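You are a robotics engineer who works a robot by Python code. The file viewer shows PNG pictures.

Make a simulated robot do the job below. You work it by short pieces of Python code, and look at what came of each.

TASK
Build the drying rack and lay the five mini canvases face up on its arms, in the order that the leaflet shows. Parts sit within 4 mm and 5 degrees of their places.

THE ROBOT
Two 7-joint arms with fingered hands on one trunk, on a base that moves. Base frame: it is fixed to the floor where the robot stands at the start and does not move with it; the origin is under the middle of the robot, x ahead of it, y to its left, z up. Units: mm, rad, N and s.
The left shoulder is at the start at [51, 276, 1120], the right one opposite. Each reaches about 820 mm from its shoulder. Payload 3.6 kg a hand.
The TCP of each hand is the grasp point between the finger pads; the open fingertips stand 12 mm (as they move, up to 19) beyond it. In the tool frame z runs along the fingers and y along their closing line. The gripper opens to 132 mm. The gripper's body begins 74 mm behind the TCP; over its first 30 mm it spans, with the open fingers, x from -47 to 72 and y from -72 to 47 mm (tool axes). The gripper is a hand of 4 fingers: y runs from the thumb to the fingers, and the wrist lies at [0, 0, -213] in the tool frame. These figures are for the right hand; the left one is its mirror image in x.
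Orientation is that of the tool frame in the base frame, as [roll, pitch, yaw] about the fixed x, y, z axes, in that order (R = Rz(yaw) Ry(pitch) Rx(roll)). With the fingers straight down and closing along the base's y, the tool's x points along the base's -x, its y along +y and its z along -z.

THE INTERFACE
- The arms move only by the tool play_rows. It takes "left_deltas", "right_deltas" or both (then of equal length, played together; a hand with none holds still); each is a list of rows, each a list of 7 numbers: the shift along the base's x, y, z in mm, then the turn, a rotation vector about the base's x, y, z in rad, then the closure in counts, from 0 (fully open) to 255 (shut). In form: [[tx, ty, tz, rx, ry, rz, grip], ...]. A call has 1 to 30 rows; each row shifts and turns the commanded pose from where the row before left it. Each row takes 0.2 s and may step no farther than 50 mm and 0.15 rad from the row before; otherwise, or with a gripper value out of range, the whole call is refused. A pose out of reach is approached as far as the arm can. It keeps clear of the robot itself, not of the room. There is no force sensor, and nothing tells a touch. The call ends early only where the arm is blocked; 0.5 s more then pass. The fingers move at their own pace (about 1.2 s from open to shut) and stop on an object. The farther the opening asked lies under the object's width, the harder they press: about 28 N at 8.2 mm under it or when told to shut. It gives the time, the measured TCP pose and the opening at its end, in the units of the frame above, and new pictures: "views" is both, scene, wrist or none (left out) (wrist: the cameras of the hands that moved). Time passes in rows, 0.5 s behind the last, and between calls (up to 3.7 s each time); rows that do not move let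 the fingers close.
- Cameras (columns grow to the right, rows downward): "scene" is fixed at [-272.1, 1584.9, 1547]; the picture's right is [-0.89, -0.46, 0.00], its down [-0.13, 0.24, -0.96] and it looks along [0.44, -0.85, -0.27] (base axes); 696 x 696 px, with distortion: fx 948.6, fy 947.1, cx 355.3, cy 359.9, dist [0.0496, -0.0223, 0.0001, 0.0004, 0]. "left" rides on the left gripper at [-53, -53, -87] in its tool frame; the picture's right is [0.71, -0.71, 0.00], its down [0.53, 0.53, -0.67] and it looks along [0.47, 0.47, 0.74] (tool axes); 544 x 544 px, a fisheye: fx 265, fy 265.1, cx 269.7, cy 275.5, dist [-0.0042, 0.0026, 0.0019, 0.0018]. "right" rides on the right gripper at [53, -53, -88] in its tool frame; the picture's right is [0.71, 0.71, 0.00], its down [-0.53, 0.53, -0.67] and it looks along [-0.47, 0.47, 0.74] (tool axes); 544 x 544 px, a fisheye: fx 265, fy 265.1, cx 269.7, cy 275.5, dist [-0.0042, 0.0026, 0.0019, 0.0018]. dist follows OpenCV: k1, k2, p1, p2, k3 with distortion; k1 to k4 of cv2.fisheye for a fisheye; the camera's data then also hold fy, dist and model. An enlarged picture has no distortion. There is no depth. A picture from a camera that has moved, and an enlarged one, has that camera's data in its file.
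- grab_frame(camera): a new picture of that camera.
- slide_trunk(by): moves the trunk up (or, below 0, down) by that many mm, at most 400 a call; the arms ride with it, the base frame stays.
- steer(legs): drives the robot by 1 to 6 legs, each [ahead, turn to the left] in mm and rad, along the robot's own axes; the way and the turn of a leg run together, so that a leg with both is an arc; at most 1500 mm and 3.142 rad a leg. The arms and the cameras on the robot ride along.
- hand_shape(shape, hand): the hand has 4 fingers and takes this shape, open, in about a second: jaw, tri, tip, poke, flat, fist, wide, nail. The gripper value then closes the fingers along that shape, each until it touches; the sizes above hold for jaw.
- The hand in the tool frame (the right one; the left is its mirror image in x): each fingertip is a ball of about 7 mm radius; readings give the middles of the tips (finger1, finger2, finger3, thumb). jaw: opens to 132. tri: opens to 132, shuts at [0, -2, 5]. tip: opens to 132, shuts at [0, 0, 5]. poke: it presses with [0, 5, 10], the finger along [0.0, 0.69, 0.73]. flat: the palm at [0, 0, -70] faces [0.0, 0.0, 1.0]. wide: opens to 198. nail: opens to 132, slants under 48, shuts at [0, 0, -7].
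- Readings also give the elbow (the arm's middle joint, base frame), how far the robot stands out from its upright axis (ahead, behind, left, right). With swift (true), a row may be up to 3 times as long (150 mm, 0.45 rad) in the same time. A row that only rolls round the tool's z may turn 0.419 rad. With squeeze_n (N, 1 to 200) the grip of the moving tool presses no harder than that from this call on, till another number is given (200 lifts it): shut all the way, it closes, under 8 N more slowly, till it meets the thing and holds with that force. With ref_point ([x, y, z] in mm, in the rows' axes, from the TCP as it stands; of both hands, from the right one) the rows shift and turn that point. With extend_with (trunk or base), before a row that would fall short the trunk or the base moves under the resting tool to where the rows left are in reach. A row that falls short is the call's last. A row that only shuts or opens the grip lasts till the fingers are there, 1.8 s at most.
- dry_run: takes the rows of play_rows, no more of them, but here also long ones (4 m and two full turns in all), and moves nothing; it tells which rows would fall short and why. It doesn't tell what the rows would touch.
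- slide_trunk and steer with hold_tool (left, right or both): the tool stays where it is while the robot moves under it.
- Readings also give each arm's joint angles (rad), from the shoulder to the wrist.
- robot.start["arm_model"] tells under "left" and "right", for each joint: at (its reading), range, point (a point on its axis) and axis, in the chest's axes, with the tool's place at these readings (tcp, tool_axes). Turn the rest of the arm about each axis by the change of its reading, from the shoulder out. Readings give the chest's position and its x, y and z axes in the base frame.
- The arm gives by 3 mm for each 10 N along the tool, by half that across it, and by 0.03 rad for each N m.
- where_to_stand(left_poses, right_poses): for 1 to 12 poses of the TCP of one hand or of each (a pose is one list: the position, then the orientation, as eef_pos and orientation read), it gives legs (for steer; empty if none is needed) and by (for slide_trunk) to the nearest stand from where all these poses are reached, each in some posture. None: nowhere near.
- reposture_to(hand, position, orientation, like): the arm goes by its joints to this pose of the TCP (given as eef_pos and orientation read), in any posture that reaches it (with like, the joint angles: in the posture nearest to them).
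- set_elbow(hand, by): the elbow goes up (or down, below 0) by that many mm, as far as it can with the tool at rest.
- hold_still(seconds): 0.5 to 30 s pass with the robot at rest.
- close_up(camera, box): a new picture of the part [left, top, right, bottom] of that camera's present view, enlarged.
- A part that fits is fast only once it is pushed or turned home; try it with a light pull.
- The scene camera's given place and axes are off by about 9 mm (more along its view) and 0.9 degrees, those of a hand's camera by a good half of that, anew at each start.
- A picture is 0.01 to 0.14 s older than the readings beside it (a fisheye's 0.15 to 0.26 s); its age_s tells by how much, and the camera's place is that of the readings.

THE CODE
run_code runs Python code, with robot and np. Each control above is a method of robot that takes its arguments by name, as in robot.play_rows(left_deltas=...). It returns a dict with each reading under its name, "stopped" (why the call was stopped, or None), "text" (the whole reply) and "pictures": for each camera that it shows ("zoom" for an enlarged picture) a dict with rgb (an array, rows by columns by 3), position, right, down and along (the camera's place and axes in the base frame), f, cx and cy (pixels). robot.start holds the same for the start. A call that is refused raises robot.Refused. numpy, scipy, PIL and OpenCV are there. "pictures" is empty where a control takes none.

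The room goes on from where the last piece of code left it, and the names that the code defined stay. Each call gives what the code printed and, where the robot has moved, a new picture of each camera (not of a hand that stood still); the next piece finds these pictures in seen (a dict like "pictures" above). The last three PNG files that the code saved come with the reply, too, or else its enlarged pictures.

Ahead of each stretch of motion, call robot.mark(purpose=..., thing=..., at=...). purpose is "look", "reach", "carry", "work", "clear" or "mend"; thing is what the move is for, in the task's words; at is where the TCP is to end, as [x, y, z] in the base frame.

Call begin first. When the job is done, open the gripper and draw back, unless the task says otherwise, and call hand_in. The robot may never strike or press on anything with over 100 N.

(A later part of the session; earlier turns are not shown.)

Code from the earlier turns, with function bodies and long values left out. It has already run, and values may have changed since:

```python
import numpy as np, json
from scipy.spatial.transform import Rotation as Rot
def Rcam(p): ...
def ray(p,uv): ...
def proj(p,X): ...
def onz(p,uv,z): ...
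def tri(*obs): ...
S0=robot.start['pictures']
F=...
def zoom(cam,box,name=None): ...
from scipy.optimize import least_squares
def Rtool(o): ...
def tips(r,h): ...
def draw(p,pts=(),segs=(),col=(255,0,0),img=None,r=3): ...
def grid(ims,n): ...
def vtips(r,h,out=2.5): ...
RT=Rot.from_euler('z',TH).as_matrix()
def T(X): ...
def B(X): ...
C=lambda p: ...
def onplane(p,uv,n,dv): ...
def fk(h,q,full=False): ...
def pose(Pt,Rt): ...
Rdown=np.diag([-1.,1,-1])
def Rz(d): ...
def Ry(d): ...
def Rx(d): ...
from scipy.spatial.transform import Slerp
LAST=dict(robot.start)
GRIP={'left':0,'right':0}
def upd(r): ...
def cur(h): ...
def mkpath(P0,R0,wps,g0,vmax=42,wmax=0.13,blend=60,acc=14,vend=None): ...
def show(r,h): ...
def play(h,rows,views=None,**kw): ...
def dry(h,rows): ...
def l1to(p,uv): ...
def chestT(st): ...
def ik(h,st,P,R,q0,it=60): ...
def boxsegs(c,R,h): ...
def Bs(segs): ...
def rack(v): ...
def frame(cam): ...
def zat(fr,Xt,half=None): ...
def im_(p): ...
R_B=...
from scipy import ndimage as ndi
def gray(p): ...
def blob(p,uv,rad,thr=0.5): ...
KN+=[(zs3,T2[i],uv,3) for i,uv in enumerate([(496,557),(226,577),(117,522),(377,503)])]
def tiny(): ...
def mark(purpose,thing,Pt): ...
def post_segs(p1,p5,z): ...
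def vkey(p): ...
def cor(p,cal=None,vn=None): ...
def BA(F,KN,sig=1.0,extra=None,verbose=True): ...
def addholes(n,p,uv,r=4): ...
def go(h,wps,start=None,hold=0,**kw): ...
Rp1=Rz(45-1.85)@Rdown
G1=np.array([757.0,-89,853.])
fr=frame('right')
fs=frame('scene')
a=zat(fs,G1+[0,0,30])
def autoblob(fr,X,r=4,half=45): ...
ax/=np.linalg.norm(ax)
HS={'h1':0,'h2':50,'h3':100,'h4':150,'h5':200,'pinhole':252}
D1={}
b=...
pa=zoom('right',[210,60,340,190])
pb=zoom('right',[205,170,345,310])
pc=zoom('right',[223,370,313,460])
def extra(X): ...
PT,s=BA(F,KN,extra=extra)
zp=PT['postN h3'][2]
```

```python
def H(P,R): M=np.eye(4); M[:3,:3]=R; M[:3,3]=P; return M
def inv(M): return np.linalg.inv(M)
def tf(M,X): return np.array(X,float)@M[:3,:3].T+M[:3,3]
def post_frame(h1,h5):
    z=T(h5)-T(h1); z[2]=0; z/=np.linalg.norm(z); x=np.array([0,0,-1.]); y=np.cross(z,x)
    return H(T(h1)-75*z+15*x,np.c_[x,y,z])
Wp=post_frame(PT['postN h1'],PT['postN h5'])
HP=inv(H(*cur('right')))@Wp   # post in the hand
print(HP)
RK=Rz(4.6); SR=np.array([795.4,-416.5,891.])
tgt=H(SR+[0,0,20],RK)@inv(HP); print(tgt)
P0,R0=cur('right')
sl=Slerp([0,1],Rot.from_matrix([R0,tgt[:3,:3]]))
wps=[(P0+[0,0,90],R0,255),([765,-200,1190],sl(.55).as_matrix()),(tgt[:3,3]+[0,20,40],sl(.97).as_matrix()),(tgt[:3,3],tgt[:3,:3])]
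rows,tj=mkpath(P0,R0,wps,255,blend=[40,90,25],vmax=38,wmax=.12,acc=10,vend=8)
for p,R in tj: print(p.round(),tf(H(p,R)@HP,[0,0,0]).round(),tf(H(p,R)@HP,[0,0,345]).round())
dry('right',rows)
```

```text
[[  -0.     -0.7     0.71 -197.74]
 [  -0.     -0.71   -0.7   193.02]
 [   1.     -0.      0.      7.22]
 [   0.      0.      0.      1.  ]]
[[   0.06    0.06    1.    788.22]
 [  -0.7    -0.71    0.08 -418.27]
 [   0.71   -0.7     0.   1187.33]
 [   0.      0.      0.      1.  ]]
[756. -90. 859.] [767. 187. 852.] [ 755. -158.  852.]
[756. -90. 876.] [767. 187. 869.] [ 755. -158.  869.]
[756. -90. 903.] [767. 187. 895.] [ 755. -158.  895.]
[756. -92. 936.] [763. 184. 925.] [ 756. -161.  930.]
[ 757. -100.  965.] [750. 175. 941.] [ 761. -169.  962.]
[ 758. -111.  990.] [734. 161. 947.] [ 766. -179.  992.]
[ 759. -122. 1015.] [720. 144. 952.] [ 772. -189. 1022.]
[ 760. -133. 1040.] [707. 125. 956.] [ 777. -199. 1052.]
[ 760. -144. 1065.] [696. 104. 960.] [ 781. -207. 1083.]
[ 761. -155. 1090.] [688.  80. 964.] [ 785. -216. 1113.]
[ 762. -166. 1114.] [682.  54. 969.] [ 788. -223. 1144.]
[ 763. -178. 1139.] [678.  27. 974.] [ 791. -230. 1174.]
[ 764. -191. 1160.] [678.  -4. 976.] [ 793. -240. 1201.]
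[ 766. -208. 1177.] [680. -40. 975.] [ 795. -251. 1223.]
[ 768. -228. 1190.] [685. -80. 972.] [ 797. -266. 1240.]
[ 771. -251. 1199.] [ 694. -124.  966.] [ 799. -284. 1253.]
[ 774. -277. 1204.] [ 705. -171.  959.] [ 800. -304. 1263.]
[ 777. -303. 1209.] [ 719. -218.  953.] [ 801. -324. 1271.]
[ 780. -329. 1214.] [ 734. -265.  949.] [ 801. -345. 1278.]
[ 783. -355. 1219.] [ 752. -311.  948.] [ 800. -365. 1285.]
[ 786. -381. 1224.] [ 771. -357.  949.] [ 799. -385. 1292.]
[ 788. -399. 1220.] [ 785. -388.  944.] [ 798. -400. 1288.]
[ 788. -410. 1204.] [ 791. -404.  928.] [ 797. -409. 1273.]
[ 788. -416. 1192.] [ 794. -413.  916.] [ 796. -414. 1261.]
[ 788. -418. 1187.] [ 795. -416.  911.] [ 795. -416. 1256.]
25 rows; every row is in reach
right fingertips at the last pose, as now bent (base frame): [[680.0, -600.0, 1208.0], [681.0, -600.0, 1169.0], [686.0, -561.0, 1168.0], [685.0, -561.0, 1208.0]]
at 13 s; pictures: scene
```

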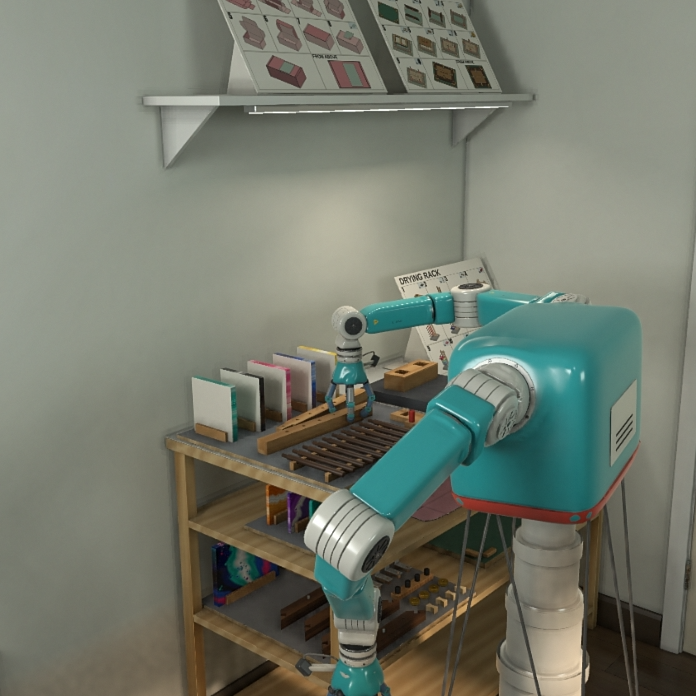

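```python
def dry(h,rows):
    r=robot.dry_run(**{h+'_deltas':rows[:30]}); t=r['text'].split('\n'); print(len(rows),'rows;',' '.join(x for x in t if 'fingertips' not in x)); return 'every row is in reach' in r['text']
def post_in_hand(HP,fr=None,names=('h1','h2','h3','h4','h5','pinhole'),verbose=True):
    """refit the post's pose in the hand from its holes (roll about its own axis kept)"""
    fr=fr or frame('right'); Ht=H(*cur('right')); S={'h1':75,'h2':125,'h3':175,'h4':225,'h5':275,'pinhole':326.5}; obs=[]
    for n in names:
        X=B(tf(Ht@HP,[-15,0,S[n]]))
        try: p,b=autoblob(fr,X,r=4.1 if n!='pinhole' else 3.1)
        except Exception as e: b=None
        if b is not None: obs.append((n,p,b))
    def M(x): 
        D=H([0,0,275],np.eye(3))
        return HP@D@H(x[:3],Rot.from_rotvec([x[3],x[4],0]).as_matrix())@inv(D)
    def res(x): return np.concatenate([proj(cor(p),B(tf(Ht@M(x),[-15,0,S[n]])))[0]-b for n,p,b in obs]+[x[:3]/3])
    s=least_squares(res,np.zeros(5),loss='soft_l1',x_scale=[1,1,1,.005,.005])
    if verbose: print(len(obs),'holes; change',s.x[:3],np.degrees(s.x[3:]),'res',s.fun[:-3].round(1))
    return M(s.x),s.x,len(obs)
mark('carry','first post',tgt[:3,3])
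r=go('right',[(P0+[0,0,45],R0,255)],vmax=20,acc=10)
HP1,x,n=post_in_hand(HP)
if n>=4 and np.abs(x[3:]).max()<0.04 and np.abs(x[:3]).max()<3:
    rows,tj=mkpath(*cur('right'),wps,255,blend=[22,90,25],vmax=38,wmax=.12,acc=10,vend=8)
    r=play('right',rows)
    HP2,x,n=post_in_hand(HP1)
print(LAST['right_fingertips']); tiny()
```

```text
right t 14.5 stopped None P [755.85 -89.16 898.6 ] z [-0.01 -0.01 -1.  ] w 43.7 q [ 1.42  0.9  -1.23  1.39 -1.56  1.56  1.81] elb [ 575. -313. 1117.]
6 holes; change [ 1.97 -1.27 -0.  ] [ 0.1  -0.86] res [-0.  -0.3  0.2  0.  -0.2  0.1  0.1  0.4 -0.  -0.3  0.   0.1]
right t 19.8 stopped None P [ 789.18 -419.34 1185.5 ] z [ 1.    0.08 -0.01] w 43.5 q [ 2.14  2.14 -2.06  1.98 -2.88  0.34  0.7 ] elb [ 301. -523. 1176.]
6 holes; change [-0.09 -1.9  -0.27] [-0.29 -0.33] res [-0.2 -0.3 -0.2 -0.   0.1  0.4 -0.1  0.1  0.6 -0.2 -0.3  0. ]
[[25.5, 0.3, 4.2], [0.0, 26.0, 4.3], [-26.2, 0.1, 3.6], [-0.5, -25.0, 4.5]]
at 20 s; pictures: scene, right, a.png
```

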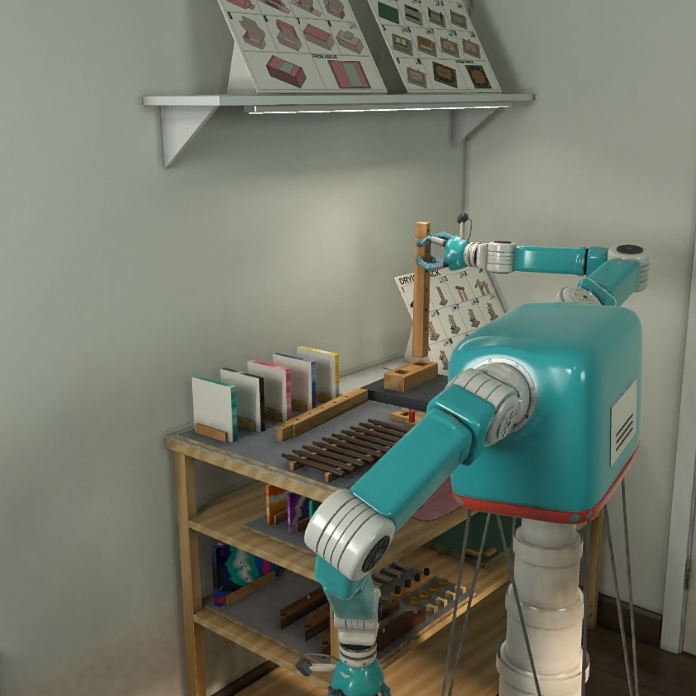

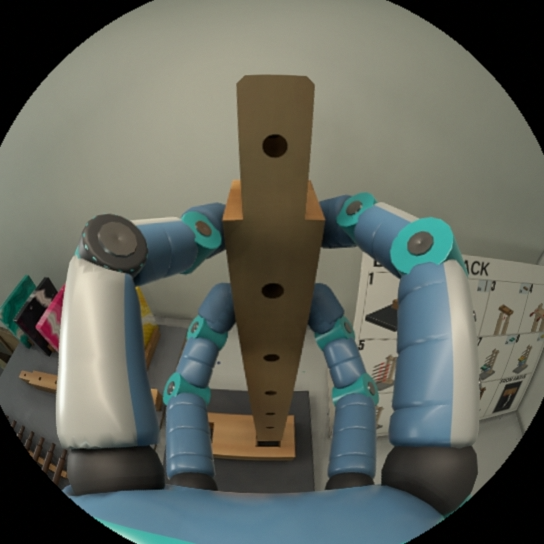

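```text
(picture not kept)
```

```python
fs=frame('scene'); fr=frame('right')
Wp=H(*cur('right'))@HP2; print(Wp, Rot.from_matrix(RK.T@Wp[:3,:3]).as_rotvec()*57.3)
e1=zat(fs,SR+[0,0,10],40); e2=zat(fr,SR+[0,20,0],45); e3=zat(fs,Wp[:3,3]+[-30,0,280])
def rect(c,R,hx,hy):
    V=[np.array(c)+R@[a*hx,b*hy,0] for a,b in((-1,-1),(1,-1),(1,1),(-1,1))]; return [(V[i],V[(i+1)%4]) for i in range(4)]
segs=Bs(rect(SR,RK,16,16)+boxsegs(tf(Wp,[0,0,152.5]),Wp[:3,:3],np.array([15,15,152.5])))
grid([draw(cor(e1),segs=segs),draw(cor(e2),segs=segs)],2).save('a.png')
grid([im_(e1),im_(e2)],2).save('b.png')
LF=[zoom('right',b) for b in ([470,355,544,429],[455,300,544,389])]
grid([im_(e3)]+[im_(p) for p in LF],3).save('c.png')
```

```text
[[   1.     -0.08   -0.01  801.33]
 [   0.08    1.     -0.   -419.88]
 [   0.01    0.      1.    908.81]
 [   0.      0.      0.      1.  ]] [ 0.1  -0.6  -0.04]
at 20 s; pictures: a.png, b.png
```

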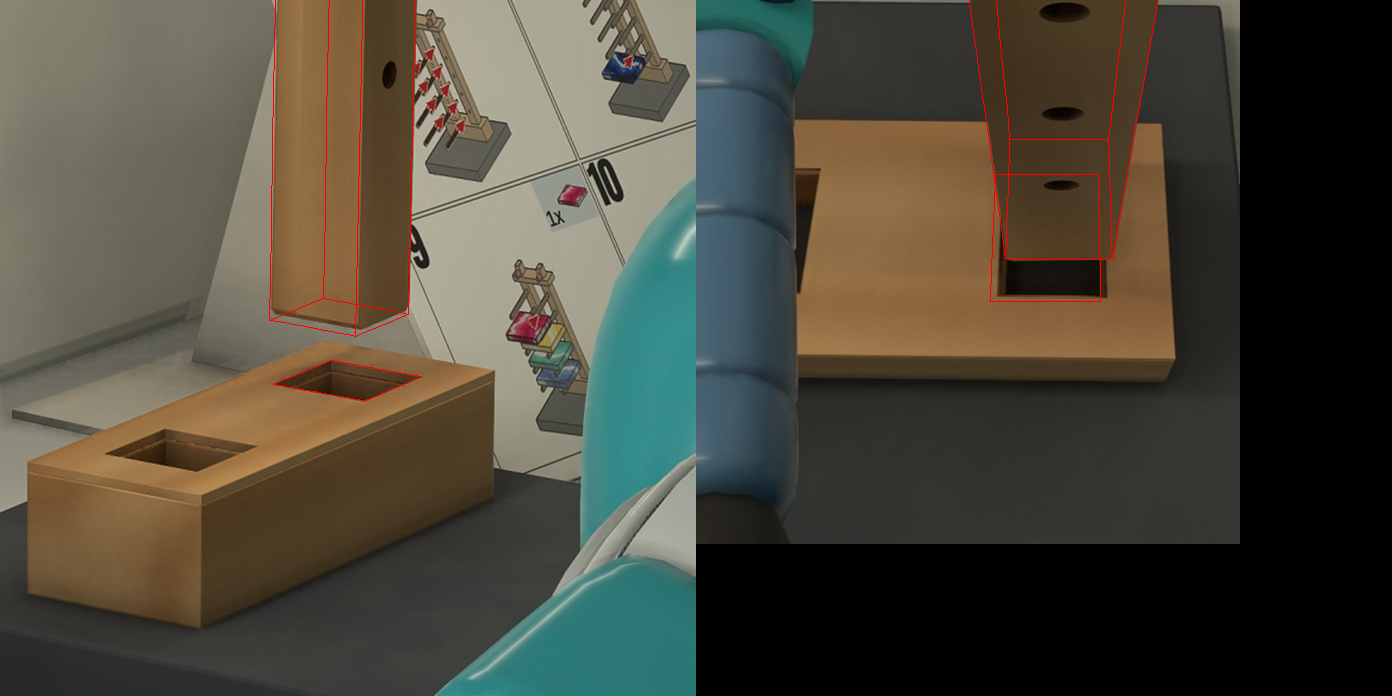

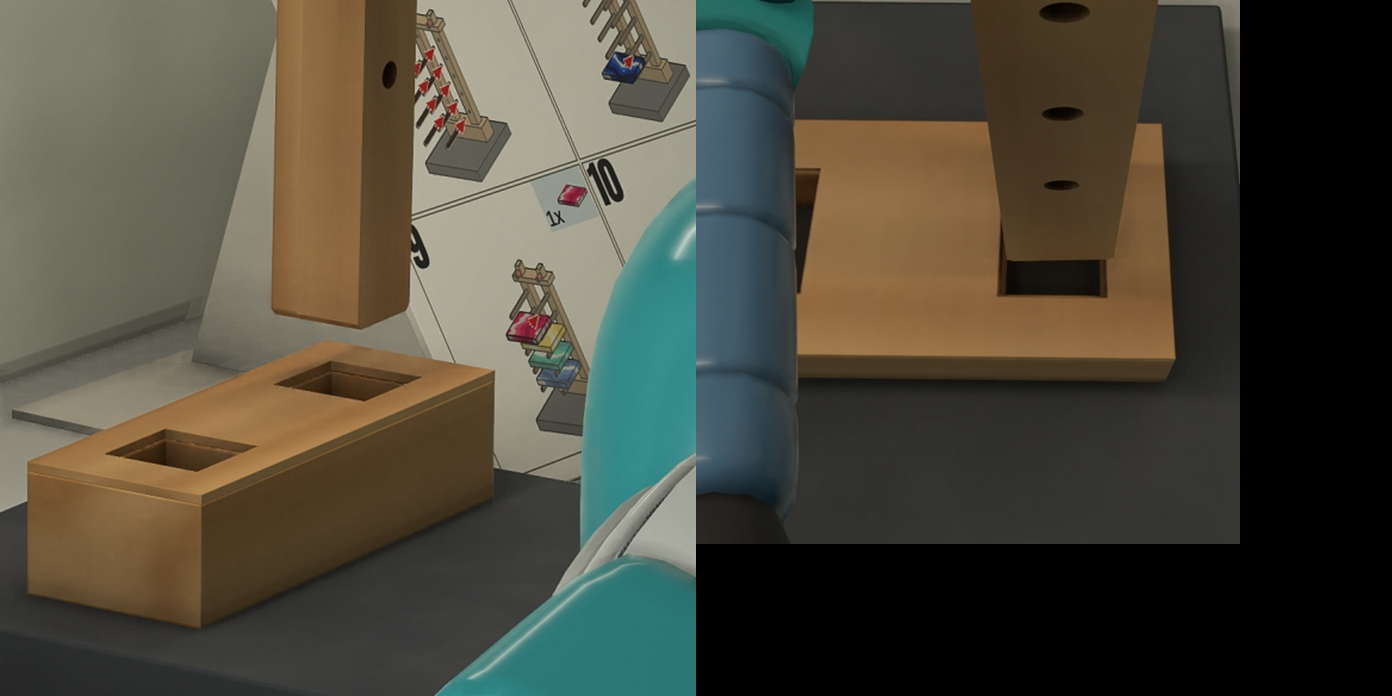

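```python
for n,uv in {'blk FR top':(479,359),'blk BR top':(466,124),'sR FR':(411,297),'sR FL':(301,295),'blk FR bot':(469,381)}.items(): F[n].append((e2,uv))
for n in ('sR FR','sR BR','sR BL','sR FL'): F[n]=[o for o in F[n] if o[0] is not R_B[3]]
S_={'h1':75,'h2':125,'h3':175,'h4':225,'h5':275,'pinhole':326.5}
for n in ('h1','h2','h3','h4','pinhole'):
    X=B(tf(Wp,[-15,0,S_[n]])); o=[autoblob(fr,X),autoblob(fs,X,half=58)]
    print(n,[None if b is None else (b-proj(cor(p),X)[0]).round(1) for p,b in o])
    if all(b is not None for p,b in o): F['h_a'+n]=o
ex0=extra
def extra(X):
    r=list(ex0(X))
    if 'h_ah1' in X and 'h_ah4' in X: r.append((np.linalg.norm(X['h_ah1']-X['h_ah4'])-150)/.1)
    return np.array(r)
PT,s=BA(F,KN,extra=extra)
for n in PT:
    if n.startswith(('h_','s','blk','post2 h3','arm0')): print(n,T(PT[n]),np.array([ (proj(cor(p),PT[n])[0]-uv) for p,uv in F[n]]).round(1).tolist())
grid([im_(p) for p in LF],2).save('c.png')
```

```text
h1 [array([-0.1,  0. ]), array([ 0.9, -4.1])]
h2 [array([ 0.2, -0.1]), None]
h3 [array([ 0.1, -0.4]), array([ 1.1, -4.1])]
h4 [array([ 0.1, -0.1]), array([ 1. , -2.7])]
pinhole [array([ 0.1, -0.2]), None]
scene [-1.21 -9.52 -6.08] [ 0.43 -0.47  0.35] sd [2.64 1.86 1.88] [0.05 0.07 0.04]
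left [1.5  2.35 1.53] [-0.14 -0.09  0.26] sd [1.38 1.29 1.28] [0.31 0.35 0.23]
right [-0.96 -2.58 16.51] [-0.4  -0.18 -0.16] sd [0.48 0.33 0.49] [0.04 0.06 0.06]
('left', np.float64(472.3), np.float64(-45.9), np.float64(1127.9)) [0.01 0.01 0.  ] [-0.03 -0.02  0.05]
('right', np.float64(256.7), np.float64(-377.7), np.float64(1241.2)) [ 0.16  0.11 -0.29] [-0.48  0.07 -0.39]
('right', np.float64(257.0), np.float64(-377.4), np.float64(1241.5)) [ 0.08  0.07 -0.25] [-0.11 -0.02 -0.42]
('right', np.float64(427.0), np.float64(-377.0), np.float64(1241.8)) [-0.03  0.14  0.37] [-0.38  0.21  0.75]
('right', np.float64(593.6), np.float64(-570.7), np.float64(1262.1)) [-0.09 -0.02 -0.05] [-0.28 -0.08 -0.04]
('right', np.float64(659.7), np.float64(-354.4), np.float64(995.5)) [-0.37 -0.94  0.43] [ 3.52 -0.96  0.45]
('right', np.float64(701.5), np.float64(-326.6), np.float64(940.6)) [ 0.22  0.28 -0.12] [-0.61  0.69 -0.34]
cost 45.967426416937926 374
post2 h3 [815.33 -58.91 859.51] [[-0.2, -0.1], [-0.1, 0.1], [-0.0, -0.1], [0.1, -0.0]]
arm0 butt [529.81 194.02 847.54] [[-1.0, -0.7], [-0.8, -0.9], [0.5, 0.4]]
arm0 tip [696.59 195.58 847.37] [[0.3, 0.4], [-0.5, 1.0]]
blk FR top [ 769.58 -454.56  890.32] [[-0.4, -0.4], [-0.3, -1.0], [1.3, 0.3], [0.2, 0.1]]
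blk BR top [ 828.99 -450.26  890.22] [[0.9, 0.5], [-0.6, 1.8], [0.5, -0.3], [-0.1, -0.6]]
blk FR bot [ 769.57 -454.58  851.25] [[-0.6, -0.1], [-0.1, -0.8], [-0.1, 0.3]]
sR FR [ 782.07 -434.61  890.41] [[0.4, 0.5], [-1.0, 0.2], [-0.7, -0.3]]
sR BR [ 813.99 -432.33  890.47] [[-0.0, -0.0], [0.0, -0.1]]
sR BL [ 810.98 -399.95  890.75] [[-0.2, -0.3], [0.4, -0.8]]
sR FL [ 779.58 -402.98  890.6 ] [[-1.0, 0.0], [-0.7, -0.4], [0.1, 0.8]]
h_ah1 [ 785.11 -420.6   985.36] [[0.1, 0.0], [-0.1, 0.7]]
h_ah3 [ 783.88 -420.88 1085.65] [[0.0, 0.0], [-0.0, -0.0]]
h_ah4 [ 783.28 -421.   1135.3 ] [[-0.0, -0.0], [0.2, -0.6]]
at 20 s; pictures: c.png
```

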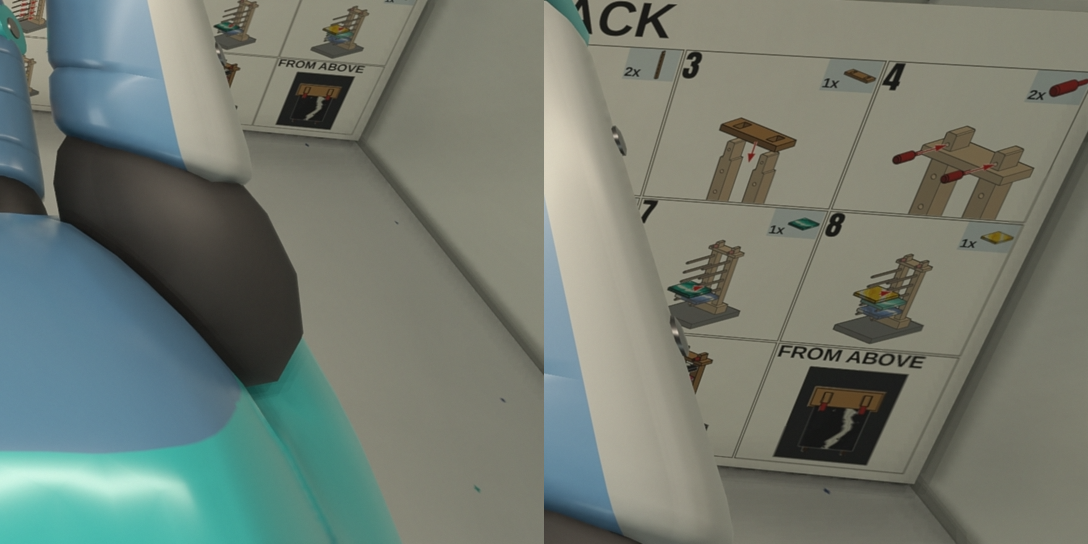

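```python
LF2=[zoom('right',[485,375,531,421]) for _ in range(3)]
SR=np.mean([T(PT[n]) for n in ('sR FR','sR BR','sR BL','sR FL')],0); print(SR)
HP3,x,n=post_in_hand(HP2)
print(H(*cur('right'))@HP3)
tgt=H(SR+[0,0,4],RK)@inv(HP3)
mark('carry','first post',tgt[:3,3]-[0,0,44])
r=go('right',[(tgt[:3,3],tgt[:3,:3],255)],vmax=10,acc=6)
def check_post(HPx,S):
    fs=frame('scene'); fr=frame('right')
    HPn,x,n=post_in_hand(HPx,fr)
    Wp=H(*cur('right'))@HPn; print('foot-socket (rack axes)',RK.T@(Wp[:3,3]-S),'tilt',Rot.from_matrix(RK.T@Wp[:3,:3]).as_rotvec()*57.3)
    e1=zat(fs,S+[0,0,5],30); e2=zat(fr,S+[-5,0,0],25)
    segs=Bs(rect(S,RK,16,16)[:]+rect(tf(Wp,[0,0,2.5]),Wp[:3,:3],14.8,14.8))
    grid([draw(cor(e1),[a for a,b in segs]),draw(cor(e2),[a for a,b in segs])],2).save('a.png')
    return HPn,Wp,e1,e2
HP4,Wp,e1,e2=check_post(HP3,SR)
```

```text
[ 796.66 -417.47  890.56]
6 holes; change [-0.05  0.71  0.43] [ 0.   -0.01] res [-0.1 -0.4 -0.1  0.1  0.3  0.4 -0.2  0.2  0.1 -0.3 -0.   0.1]
[[   1.     -0.08   -0.01  801.25]
 [   0.08    1.     -0.   -419.16]
 [   0.01    0.      1.    909.24]
 [   0.      0.      0.      1.  ]]
right t 20.9 stopped None P [ 786.14 -415.82 1171.6 ] z [ 1.    0.09 -0.02] w 43.5 q [ 2.29  2.17 -2.21  1.99 -2.88  0.34  0.65] elb [ 302. -530. 1168.]
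6 holes; change [ 0.34 -0.62  0.29] [-0.07 -0.14] res [-0.1 -0.5  0.   0.1  0.3  0.7 -0.3 -0.   0.1 -0.2 -0.   0.1]
foot-socket (rack axes) [ 0.6  -0.28  5.  ] tilt [-0.2  -0.31  0.55]
at 21 s; pictures: scene, right, a.png
```

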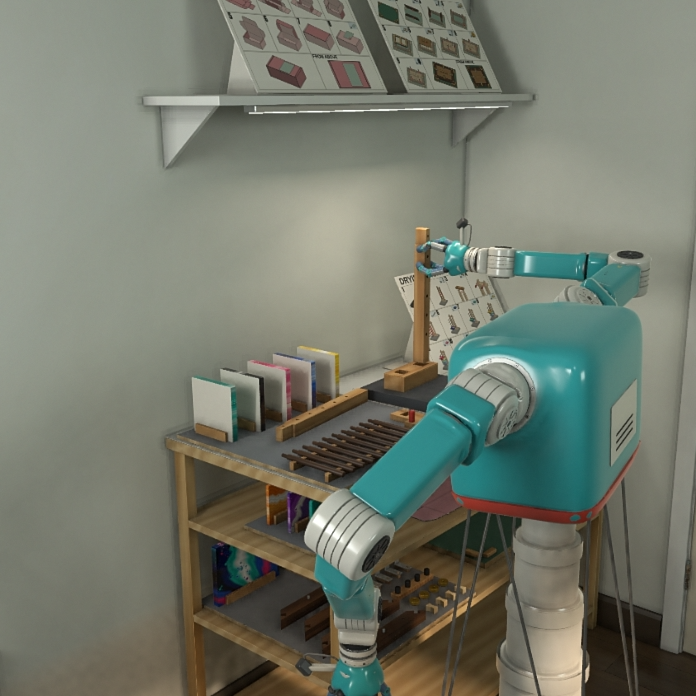

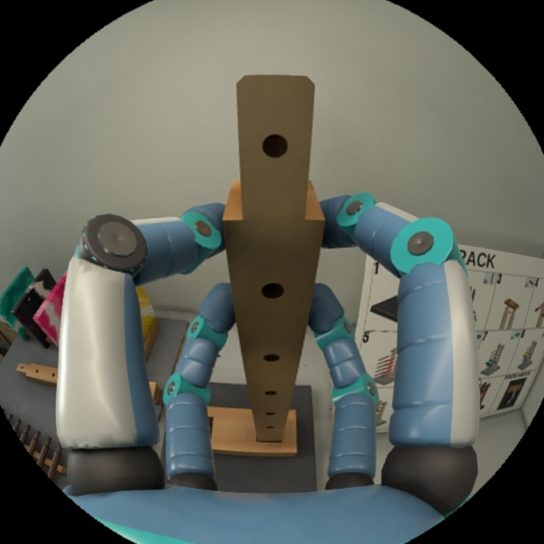

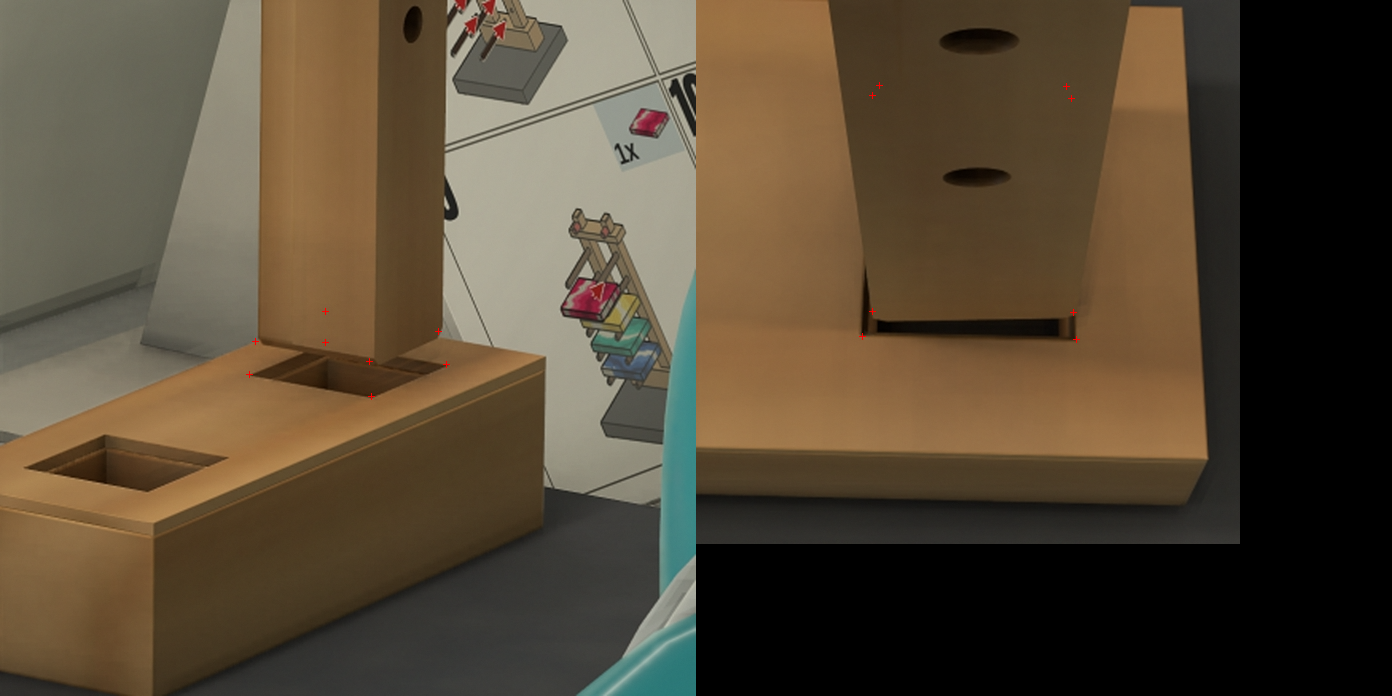

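```python
HP4=HP4@H([0,0,0],Rz(1.3))
t1=H(SR+RK@[0.1,0.3,2],RK)@inv(HP4); t2=H(SR+[0,0,-41],RK)@inv(HP4)
mark('work','first post into its socket',t2[:3,3])
P0,R0=cur('right')
ra,_=mkpath(P0,R0,[(t1[:3,3],t1[:3,:3])],255,vmax=6,wmax=.02,acc=3)
rb,_=mkpath(t1[:3,3],t1[:3,:3],[(t2[:3,3],t2[:3,:3])],255,vmax=8,acc=3,vend=3)
print(len(ra),len(rb),t2[:3,3])
r=play('right',ra+rb)
HP5,Wp,e1,e2=check_post(HP4,SR)
```

```text
4 8 [ 787.13 -416.13 1125.67]
right t 23.4 stopped None P [ 786.84 -418.02 1137.7 ] z [ 1.    0.06 -0.02] w 43.5 q [ 2.68  2.29 -2.57  2.   -2.88  0.42  0.48] elb [ 303. -528. 1118.]
6 holes; change [-2.53  2.56  1.14] [ 0.27 -0.08] res [-0.6 -0.5  0.   0.1  0.3  0.4  0.1  0.3  0.2 -0.4 -0.2  0.1]
foot-socket (rack axes) [ -2.11   1.24 -27.81] tilt [ 0.11 -0.18 -0.02]
at 23 s; pictures: scene, right, a.png
```

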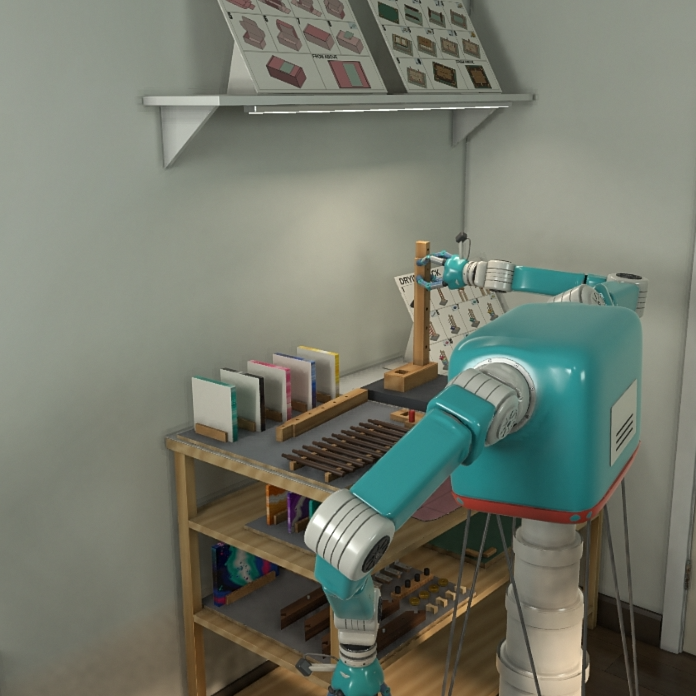

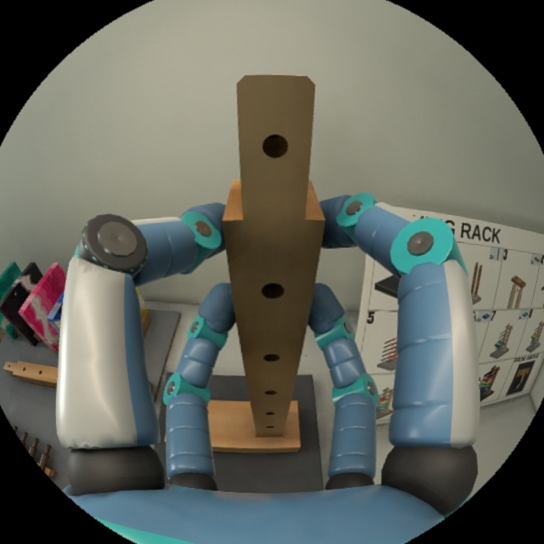

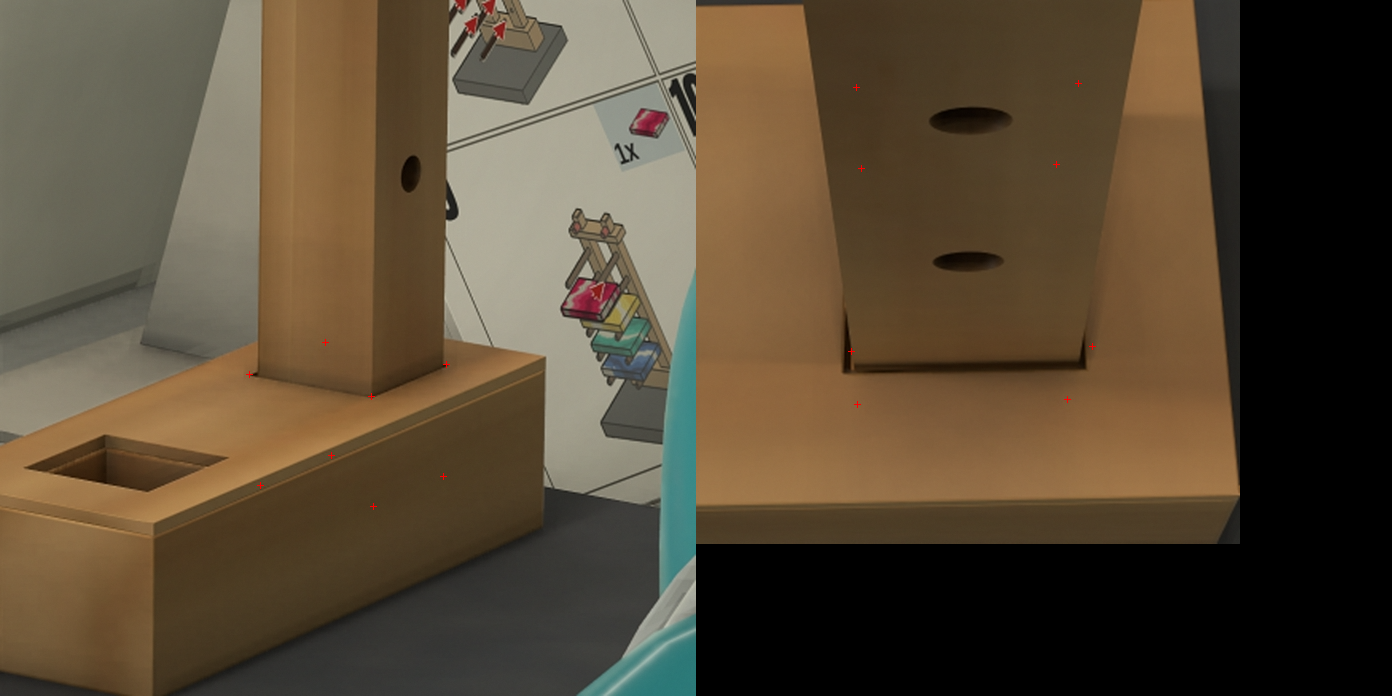

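```python
print(r['text'])
g=robot.grab_frame(camera='right'); print(g['text'])
print({k:v for k,v in g['pictures']['right'].items() if k!='rgb'})
print({k:v for k,v in e2.items() if k not in('rgb','g')})
print({k:v for k,v in seen['right'].items() if k not in('rgb','g')})
print(robot.dry_run(right_deltas=[[0,0,-5,0,0,0,255]]*3)['text'])
tiny()
```

```text
clock: 23.4
left_eef_pos: [359.1, 398.1, 562.6]
left_orientation: [3.141, 0.004, -1.92]
left_gripper_width: 132.0
left_shape: jaw
left_fingertips: [[-72.7, -1.1, 4.7], [-0.5, 73.1, 5.0], [72.9, 0.8, 5.3], [0.2, -73.8, 5.7]]
left_joint angles: [0.386, 1.29, -1.478, 1.997, -2.555, 0.798, 0.876]
left_elbow: [277.7, 570.8, 996.1]
right_eef_pos: [676.7, -579.6, 1137.7]
right_orientation: [-1.601, -0.791, -1.713]
right_gripper_width: 43.5
right_shape: jaw
right_fingertips: [[25.5, 0.3, 4.2], [0.0, 26.0, 4.3], [-26.2, 0.1, 3.6], [-0.5, -25.0, 4.5]]
right_joint angles: [2.676, 2.29, -2.566, 1.998, -2.883, 0.417, 0.478]
right_elbow: [180.7, -581.7, 1118.3]
right hand out of reach, approached as far as the arm can: row 10 (row 10: joint 3, 5 at its end (1 is at the shoulder); short by 5.0 mm and 0.0 rad)
right joints allow a turn about the tool's z of: [2.443, -3.491]
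trunk travel left (down, up): [-374.0, 302.0]
robot x, y, heading: [174.4, 1.0, 0.001]
stands out: [525.0, 260.0, 638.0, 641.0]
chest position: [180.7, -0.3, 1097.0]
chest axes: [[0.9988, 0.0, -0.0497], [0.0, 1.0, 0.0001], [0.0497, -0.0001, 0.9988]]
taken
{'position': array([ 590.6, -565.1, 1216.6]), 'right': array([-0.16, -0.99,  0.  ]), 'down': array([-0.67,  0.11, -0.73]), 'along': array([ 0.72, -0.12, -0.68]), 'f': 265.0, 'cx': 269.7, 'cy': 275.5, 'fy': 265.1, 'dist': array([-0.,  0.,  0.,  0.]), 'model': 'fisheye', 'age_s': 0.249}
{'position': array([ 590.6, -565.1, 1216.6]), 'right': array([-0.16, -0.99,  0.  ]), 'down': array([-0.67,  0.11, -0.73]), 'along': array([ 0.72, -0.12, -0.68]), 'f': 2007.5, 'cx': 268.9, 'cy': -1031.4, 'age_s': 0.249, 'cam': 'right', 'tool': (array([ 786.84, -418.02, 1137.7 ]), array([[ 0.05,  0.03,  1.  ],
       [-0.7 , -0.71,  0.06],
       [ 0.71, -0.7 , -0.02]]))}
{'position': array([ 590.6, -565.1, 1216.6]), 'right': array([-0.16, -0.99,  0.  ]), 'down': array([-0.67,  0.11, -0.73]), 'along': array([ 0.72, -0.12, -0.68]), 'f': 265.0, 'cx': 269.7, 'cy': 275.5, 'fy': 265.1, 'dist': array([-0.,  0.,  0.,  0.]), 'model': 'fisheye', 'age_s': 0.249}
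right hand would fall short: row 2 (row 2: joint 3, 5 at its end (1 is at the shoulder); short by 6.0 mm and 0.0 rad; another posture of the arm reaches the last pose; with extend_with the robot looks for a place from which the rows are in reach)
right fingertips at the last pose, as now bent (base frame): [[678.0, -597.0, 1142.0], [677.0, -597.0, 1105.0], [683.0, -561.0, 1105.0], [684.0, -562.0, 1141.0]]
at 23 s; pictures: scene, a.png
```

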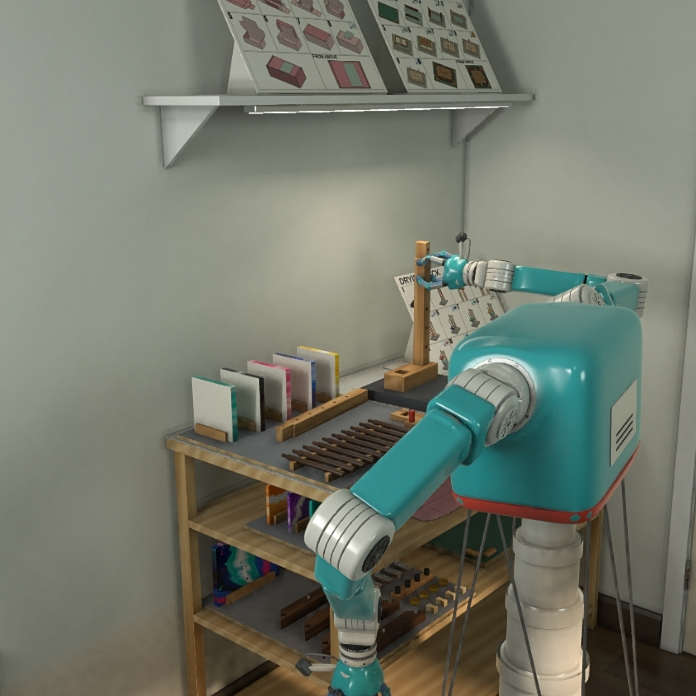

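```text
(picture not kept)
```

```python
def camH(p): return H(np.array(p['position'],float),Rcam(p))
MOUNT={h:inv(H(np.array(robot.start[h+'_eef_pos']),Rtool(robot.start[h+'_orientation'])))@camH(S0[h]) for h in('left','right')}
print(MOUNT['right'])
HT=H([0,0,0],RT.T)
def toolof(p): return HT@camH(p)@inv(MOUNT[p['cam']])
print(toolof(e2)[:3,3],cur('right')[0])
def holez(fs,S,n,zg):
    X=B(S+RK@[-15,0,0]+[0,0,zg]); p,b=autoblob(fs,X,half=40)
    return T(onplane(cor(p),b,RT@RK[:,0],(RK[:,0]@S-15)))
fs=frame('scene')
print('h1',RK.T@(holez(fs,SR,'h1',49)-SR),'h4',RK.T@(holez(fs,SR,'h4',199)-SR))
mark('work','first post into its socket',[787,-416,1125])
r=upd(robot.slide_trunk(by=-14)); show(r,'right'); print(r['text'].split('\n')[-5:])
fs=frame('scene')
print('h1',RK.T@(holez(fs,SR,'h1',37)-SR),'h4',RK.T@(holez(fs,SR,'h4',187)-SR))
fr=frame('right'); e1=zat(fs,SR+[0,0,5],30); e2=zat(fr,SR+[-5,0,0],25)
grid([im_(e1),draw(cor(e2),[a for a,b in Bs(rect(SR,RK,16,16))])],2).save('a.png')
```

```text
[[  0.71  -0.53  -0.47  54.15]
 [  0.71   0.53   0.47 -54.27]
 [  0.    -0.67   0.74 -86.42]
 [  0.     0.     0.     1.  ]]
[ 784.35 -418.06 1138.17] [ 786.84 -418.02 1137.7 ]
Traceback (most recent call last):
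  File "code34", line 12, in <module>
    print('h1',RK.T@(holez(fs,SR,'h1',49)-SR),'h4',RK.T@(holez(fs,SR,'h4',199)-SR))
                                                         ~~~~~^^^^^^^^^^^^^^^^
  File "code34", line 10, in holez
    return T(onplane(cor(p),b,RT@RK[:,0],(RK[:,0]@S-15)))
             ~~~~~~~^^^^^^^^^^^^^^^^^^^^^^^^^^^^^^^^^^^^
  File "code9", line 18, in onplane
    o,d=ray(p,uv); n=np.array(n,float); return o+d*(dv-o@n)/(d@n)
        ~~~^^^^^^
  File "code3", line 8, in ray
    u,v=uv
    ^^^
TypeError: cannot unpack non-iterable NoneType object
at 23 s; pictures: 166_zoom.png, 167_zoom.png
```

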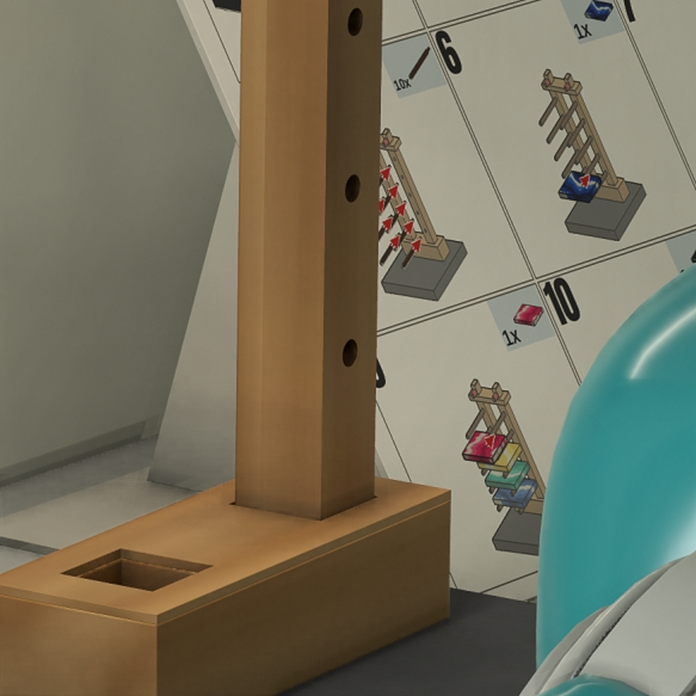

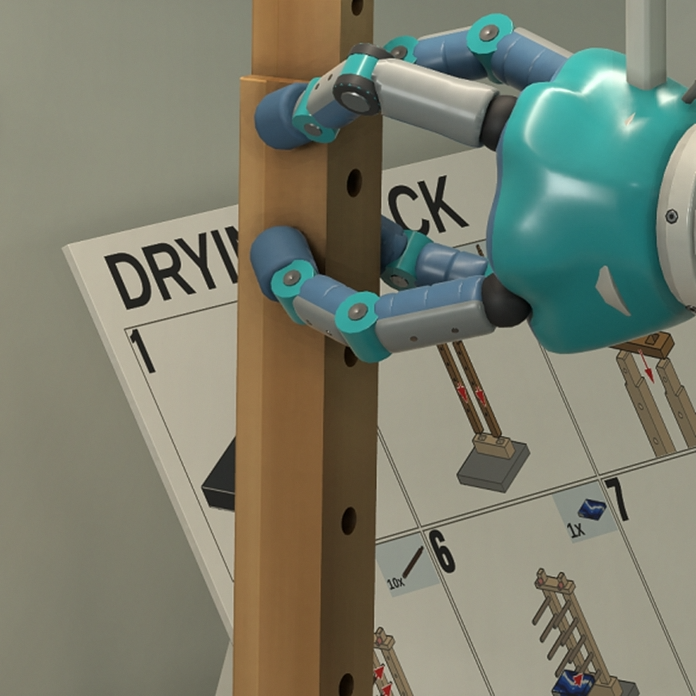

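```python
NOM=H([53,-53,-88],np.array([[.7071,.7071,0],[-.5268,.5268,-.667],[-.4716,.4716,.745]]).T)
u,s_,vt=np.linalg.svd(NOM[:3,:3]); NOM[:3,:3]=u@vt
for nm,p in (('B',R_B[0]),('grip',D1['h1'][0]),('hover',F['blk FR top'][-1][0]),('now',e2)):
    M=inv(H(*p['tool']))@HT@camH(p); print(nm,M[:3,3],Rot.from_matrix(NOM[:3,:3].T@M[:3,:3]).as_rotvec()*1000)
fs=frame('scene')
for n,z in (('h1',49),('h2',99),('h3',149),('h5',249)): print(n,RK.T@(holez(fs,SR,n,z)-SR))
mark('work','first post into its socket',[787,-416,1125])
r=upd(robot.slide_trunk(by=-14)); show(r,'right'); print(r['text'].split('\n')[-5:])
fs=frame('scene')
for n,z in (('h1',37),('h2',87),('h3',137),('h5',237)):
    try: print(n,RK.T@(holez(fs,SR,n,z)-SR))
    except Exception as e: print(n,'none')
fr=frame('right'); e1=zat(fs,SR+[0,0,5],30); e2=zat(fr,SR+[-5,0,0],25)
M=inv(H(*e2['tool']))@HT@camH(e2); print(M[:3,3],Rot.from_matrix(NOM[:3,:3].T@M[:3,:3]).as_rotvec()*1000)
grid([im_(e1),draw(cor(e2),[a for a,b in Bs(rect(SR,RK,16,16))])],2).save('a.png')
```

```text
B [ 53.35 -54.57 -87.12] [-0.27 -1.03 -1.98]
grip [ 52.57 -55.16 -88.58] [-1.92  2.16 -0.34]
hover [ 54.68 -52.43 -86.52] [-1.88 -0.61 -0.95]
now [ 54.59 -54.34 -88.97] [-0.6  -2.6   1.11]
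h1 [-15.    -0.81  47.41]
h2 [-15.    -1.09  97.34]
h3 [-15.    -1.47 147.24]
h5 [-15.    -2.13 247.24]
right t 24.4 stopped None P [ 786.56 -417.68 1126.2 ] z [ 1.    0.06 -0.02] w 43.6 q [ 2.67  2.3  -2.54  2.   -2.85  0.42  0.45] elb [ 304. -528. 1100.]
['trunk travel left (down, up): [-360.0, 316.0]', 'robot x, y, heading: [174.4, 1.0, 0.001]', 'stands out: [525.0, 260.0, 638.0, 641.0]', 'chest position: [181.2, 0.2, 1083.4]', 'chest axes: [[0.9983, -0.0001, -0.0575], [0.0001, 1.0, 0.0001], [0.0575, -0.0001, 0.9983]]']
h1 [-15.    -0.64  34.89]
h2 [-15.    -1.19  84.69]
h3 [-15.    -1.67 134.64]
h5 [-15.    -2.68 234.57]
[ 52.73 -52.72 -87.09] [-0.64 -0.13  0.81]
at 24 s; pictures: scene, right, left, a.png
```

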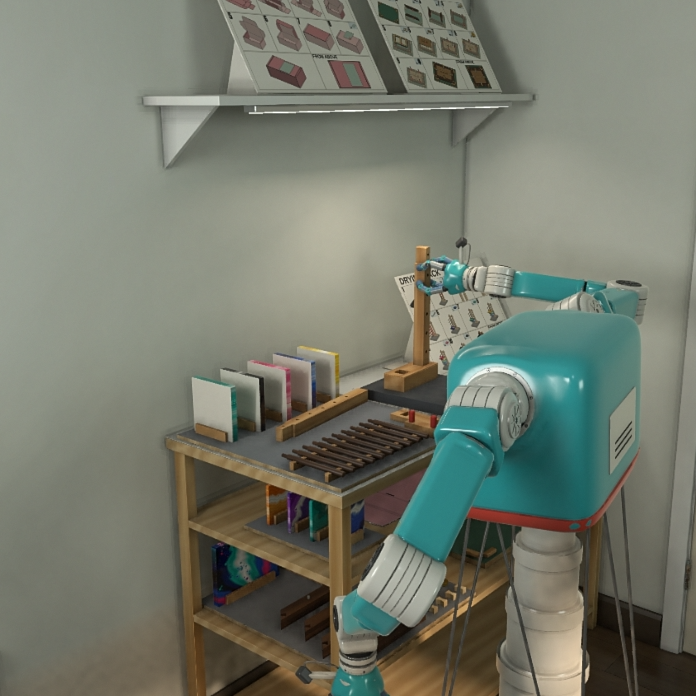

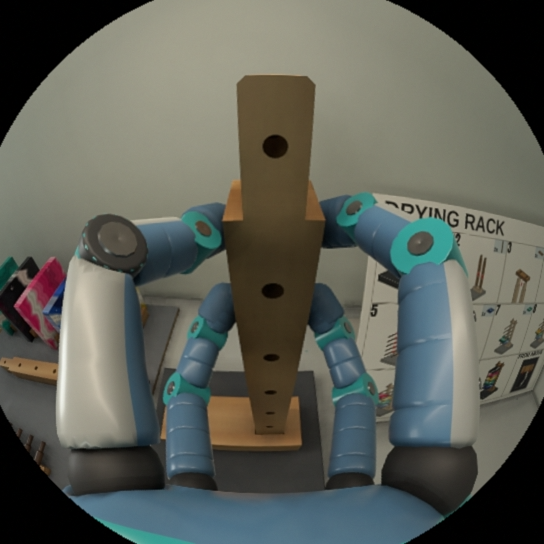

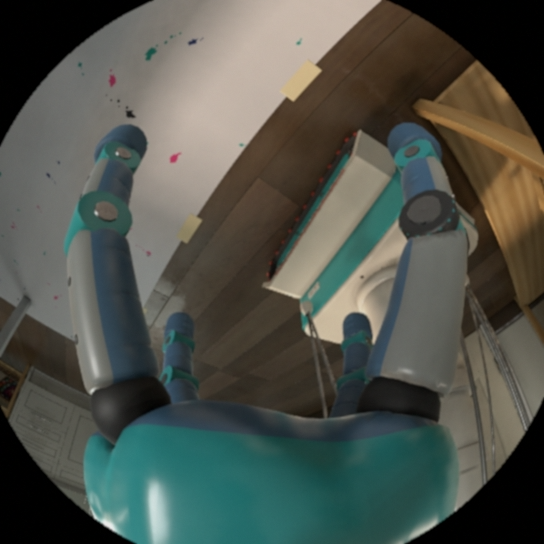

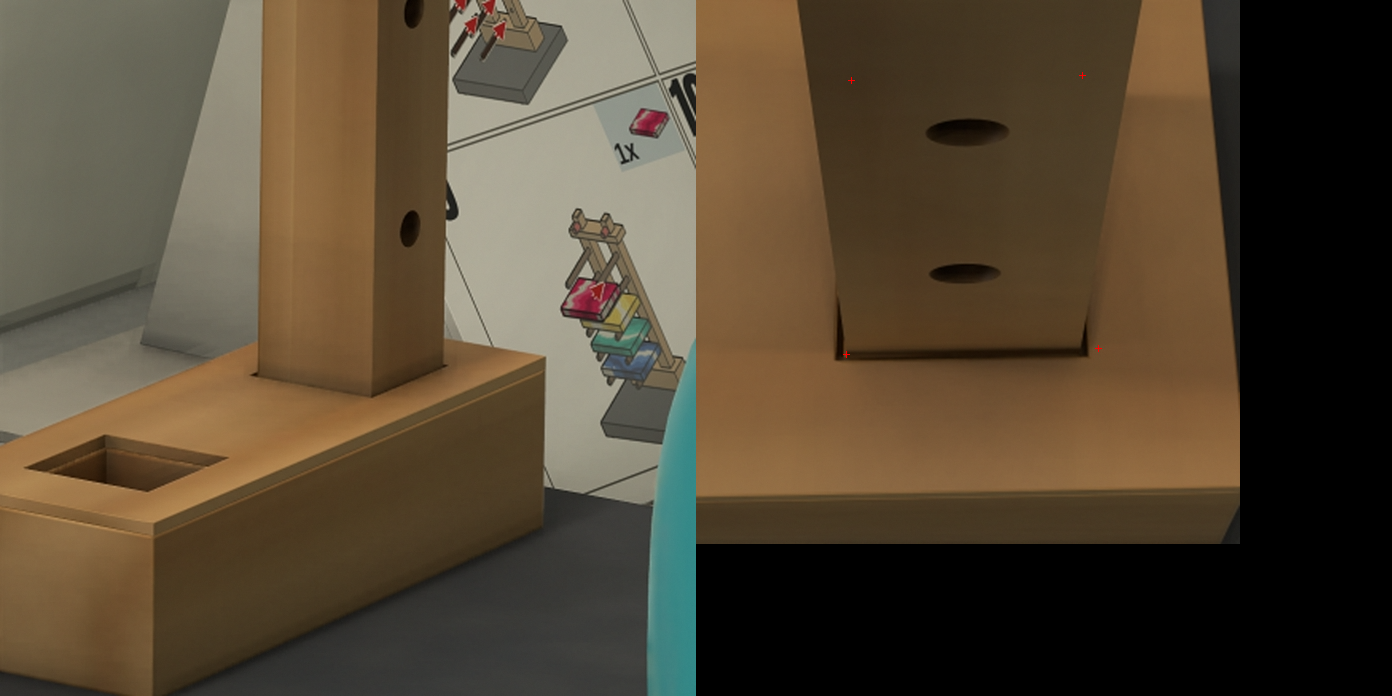

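```python
def rel(h,dl,g=None,rot=(0,0,0)):
    g=GRIP[h] if g is None else g
    return [*map(float,B(dl)),*map(float,B(rot)),int(g)]
def holes_scene(S,zs_=(35,135,235)):
    fs=frame('scene'); out=[]
    for z in zs_:
        try: out.append((RK.T@(holez(fs,S,'',z)-S))[1:].round(2).tolist())
        except Exception as e: out.append(None)
    return out
rows=[rel('right',[.3,.75,-1.5])]*2
if dry('right',rows):
    r=play('right',rows); print(holes_scene(SR))
    r=play('right',[rel('right',[0,0,2.2])]*3); print(holes_scene(SR))
tiny()
```

```text
2 rows; every row is in reach
right t 25.3 stopped None P [ 785.99 -415.14 1125.1 ] z [ 1.    0.06 -0.02] w 43.7 q [ 2.68  2.3  -2.55  2.01 -2.87  0.42  0.45] elb [ 304. -529. 1100.]
[[-0.07, 34.9], [-0.28, 134.71], [-0.78, 234.53]]
right t 26.4 stopped None P [ 788.73 -415.96 1128.4 ] z [ 1.    0.06 -0.03] w 43.7 q [ 2.67  2.29 -2.54  2.01 -2.85  0.43  0.45] elb [ 304. -530. 1099.]
[[0.4, 36.18], [0.92, 136.18], [1.25, 236.18]]
at 26 s; pictures: scene, a.png
```

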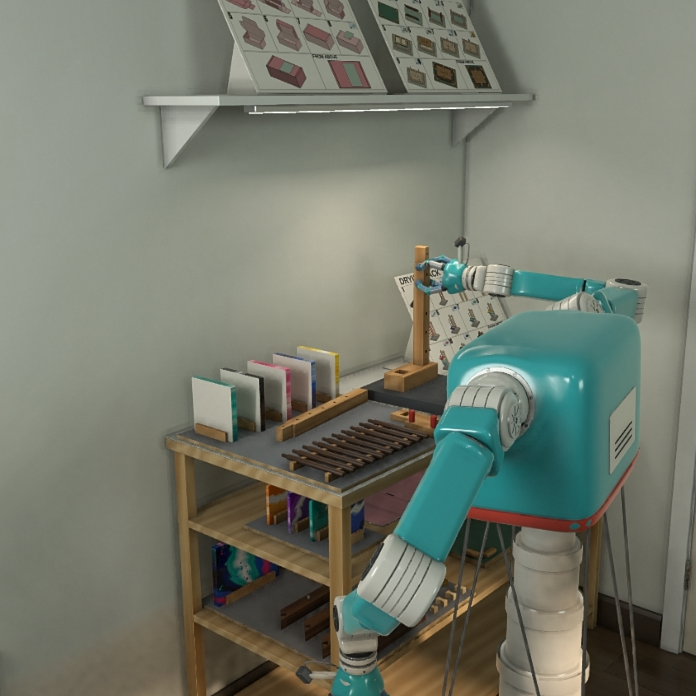

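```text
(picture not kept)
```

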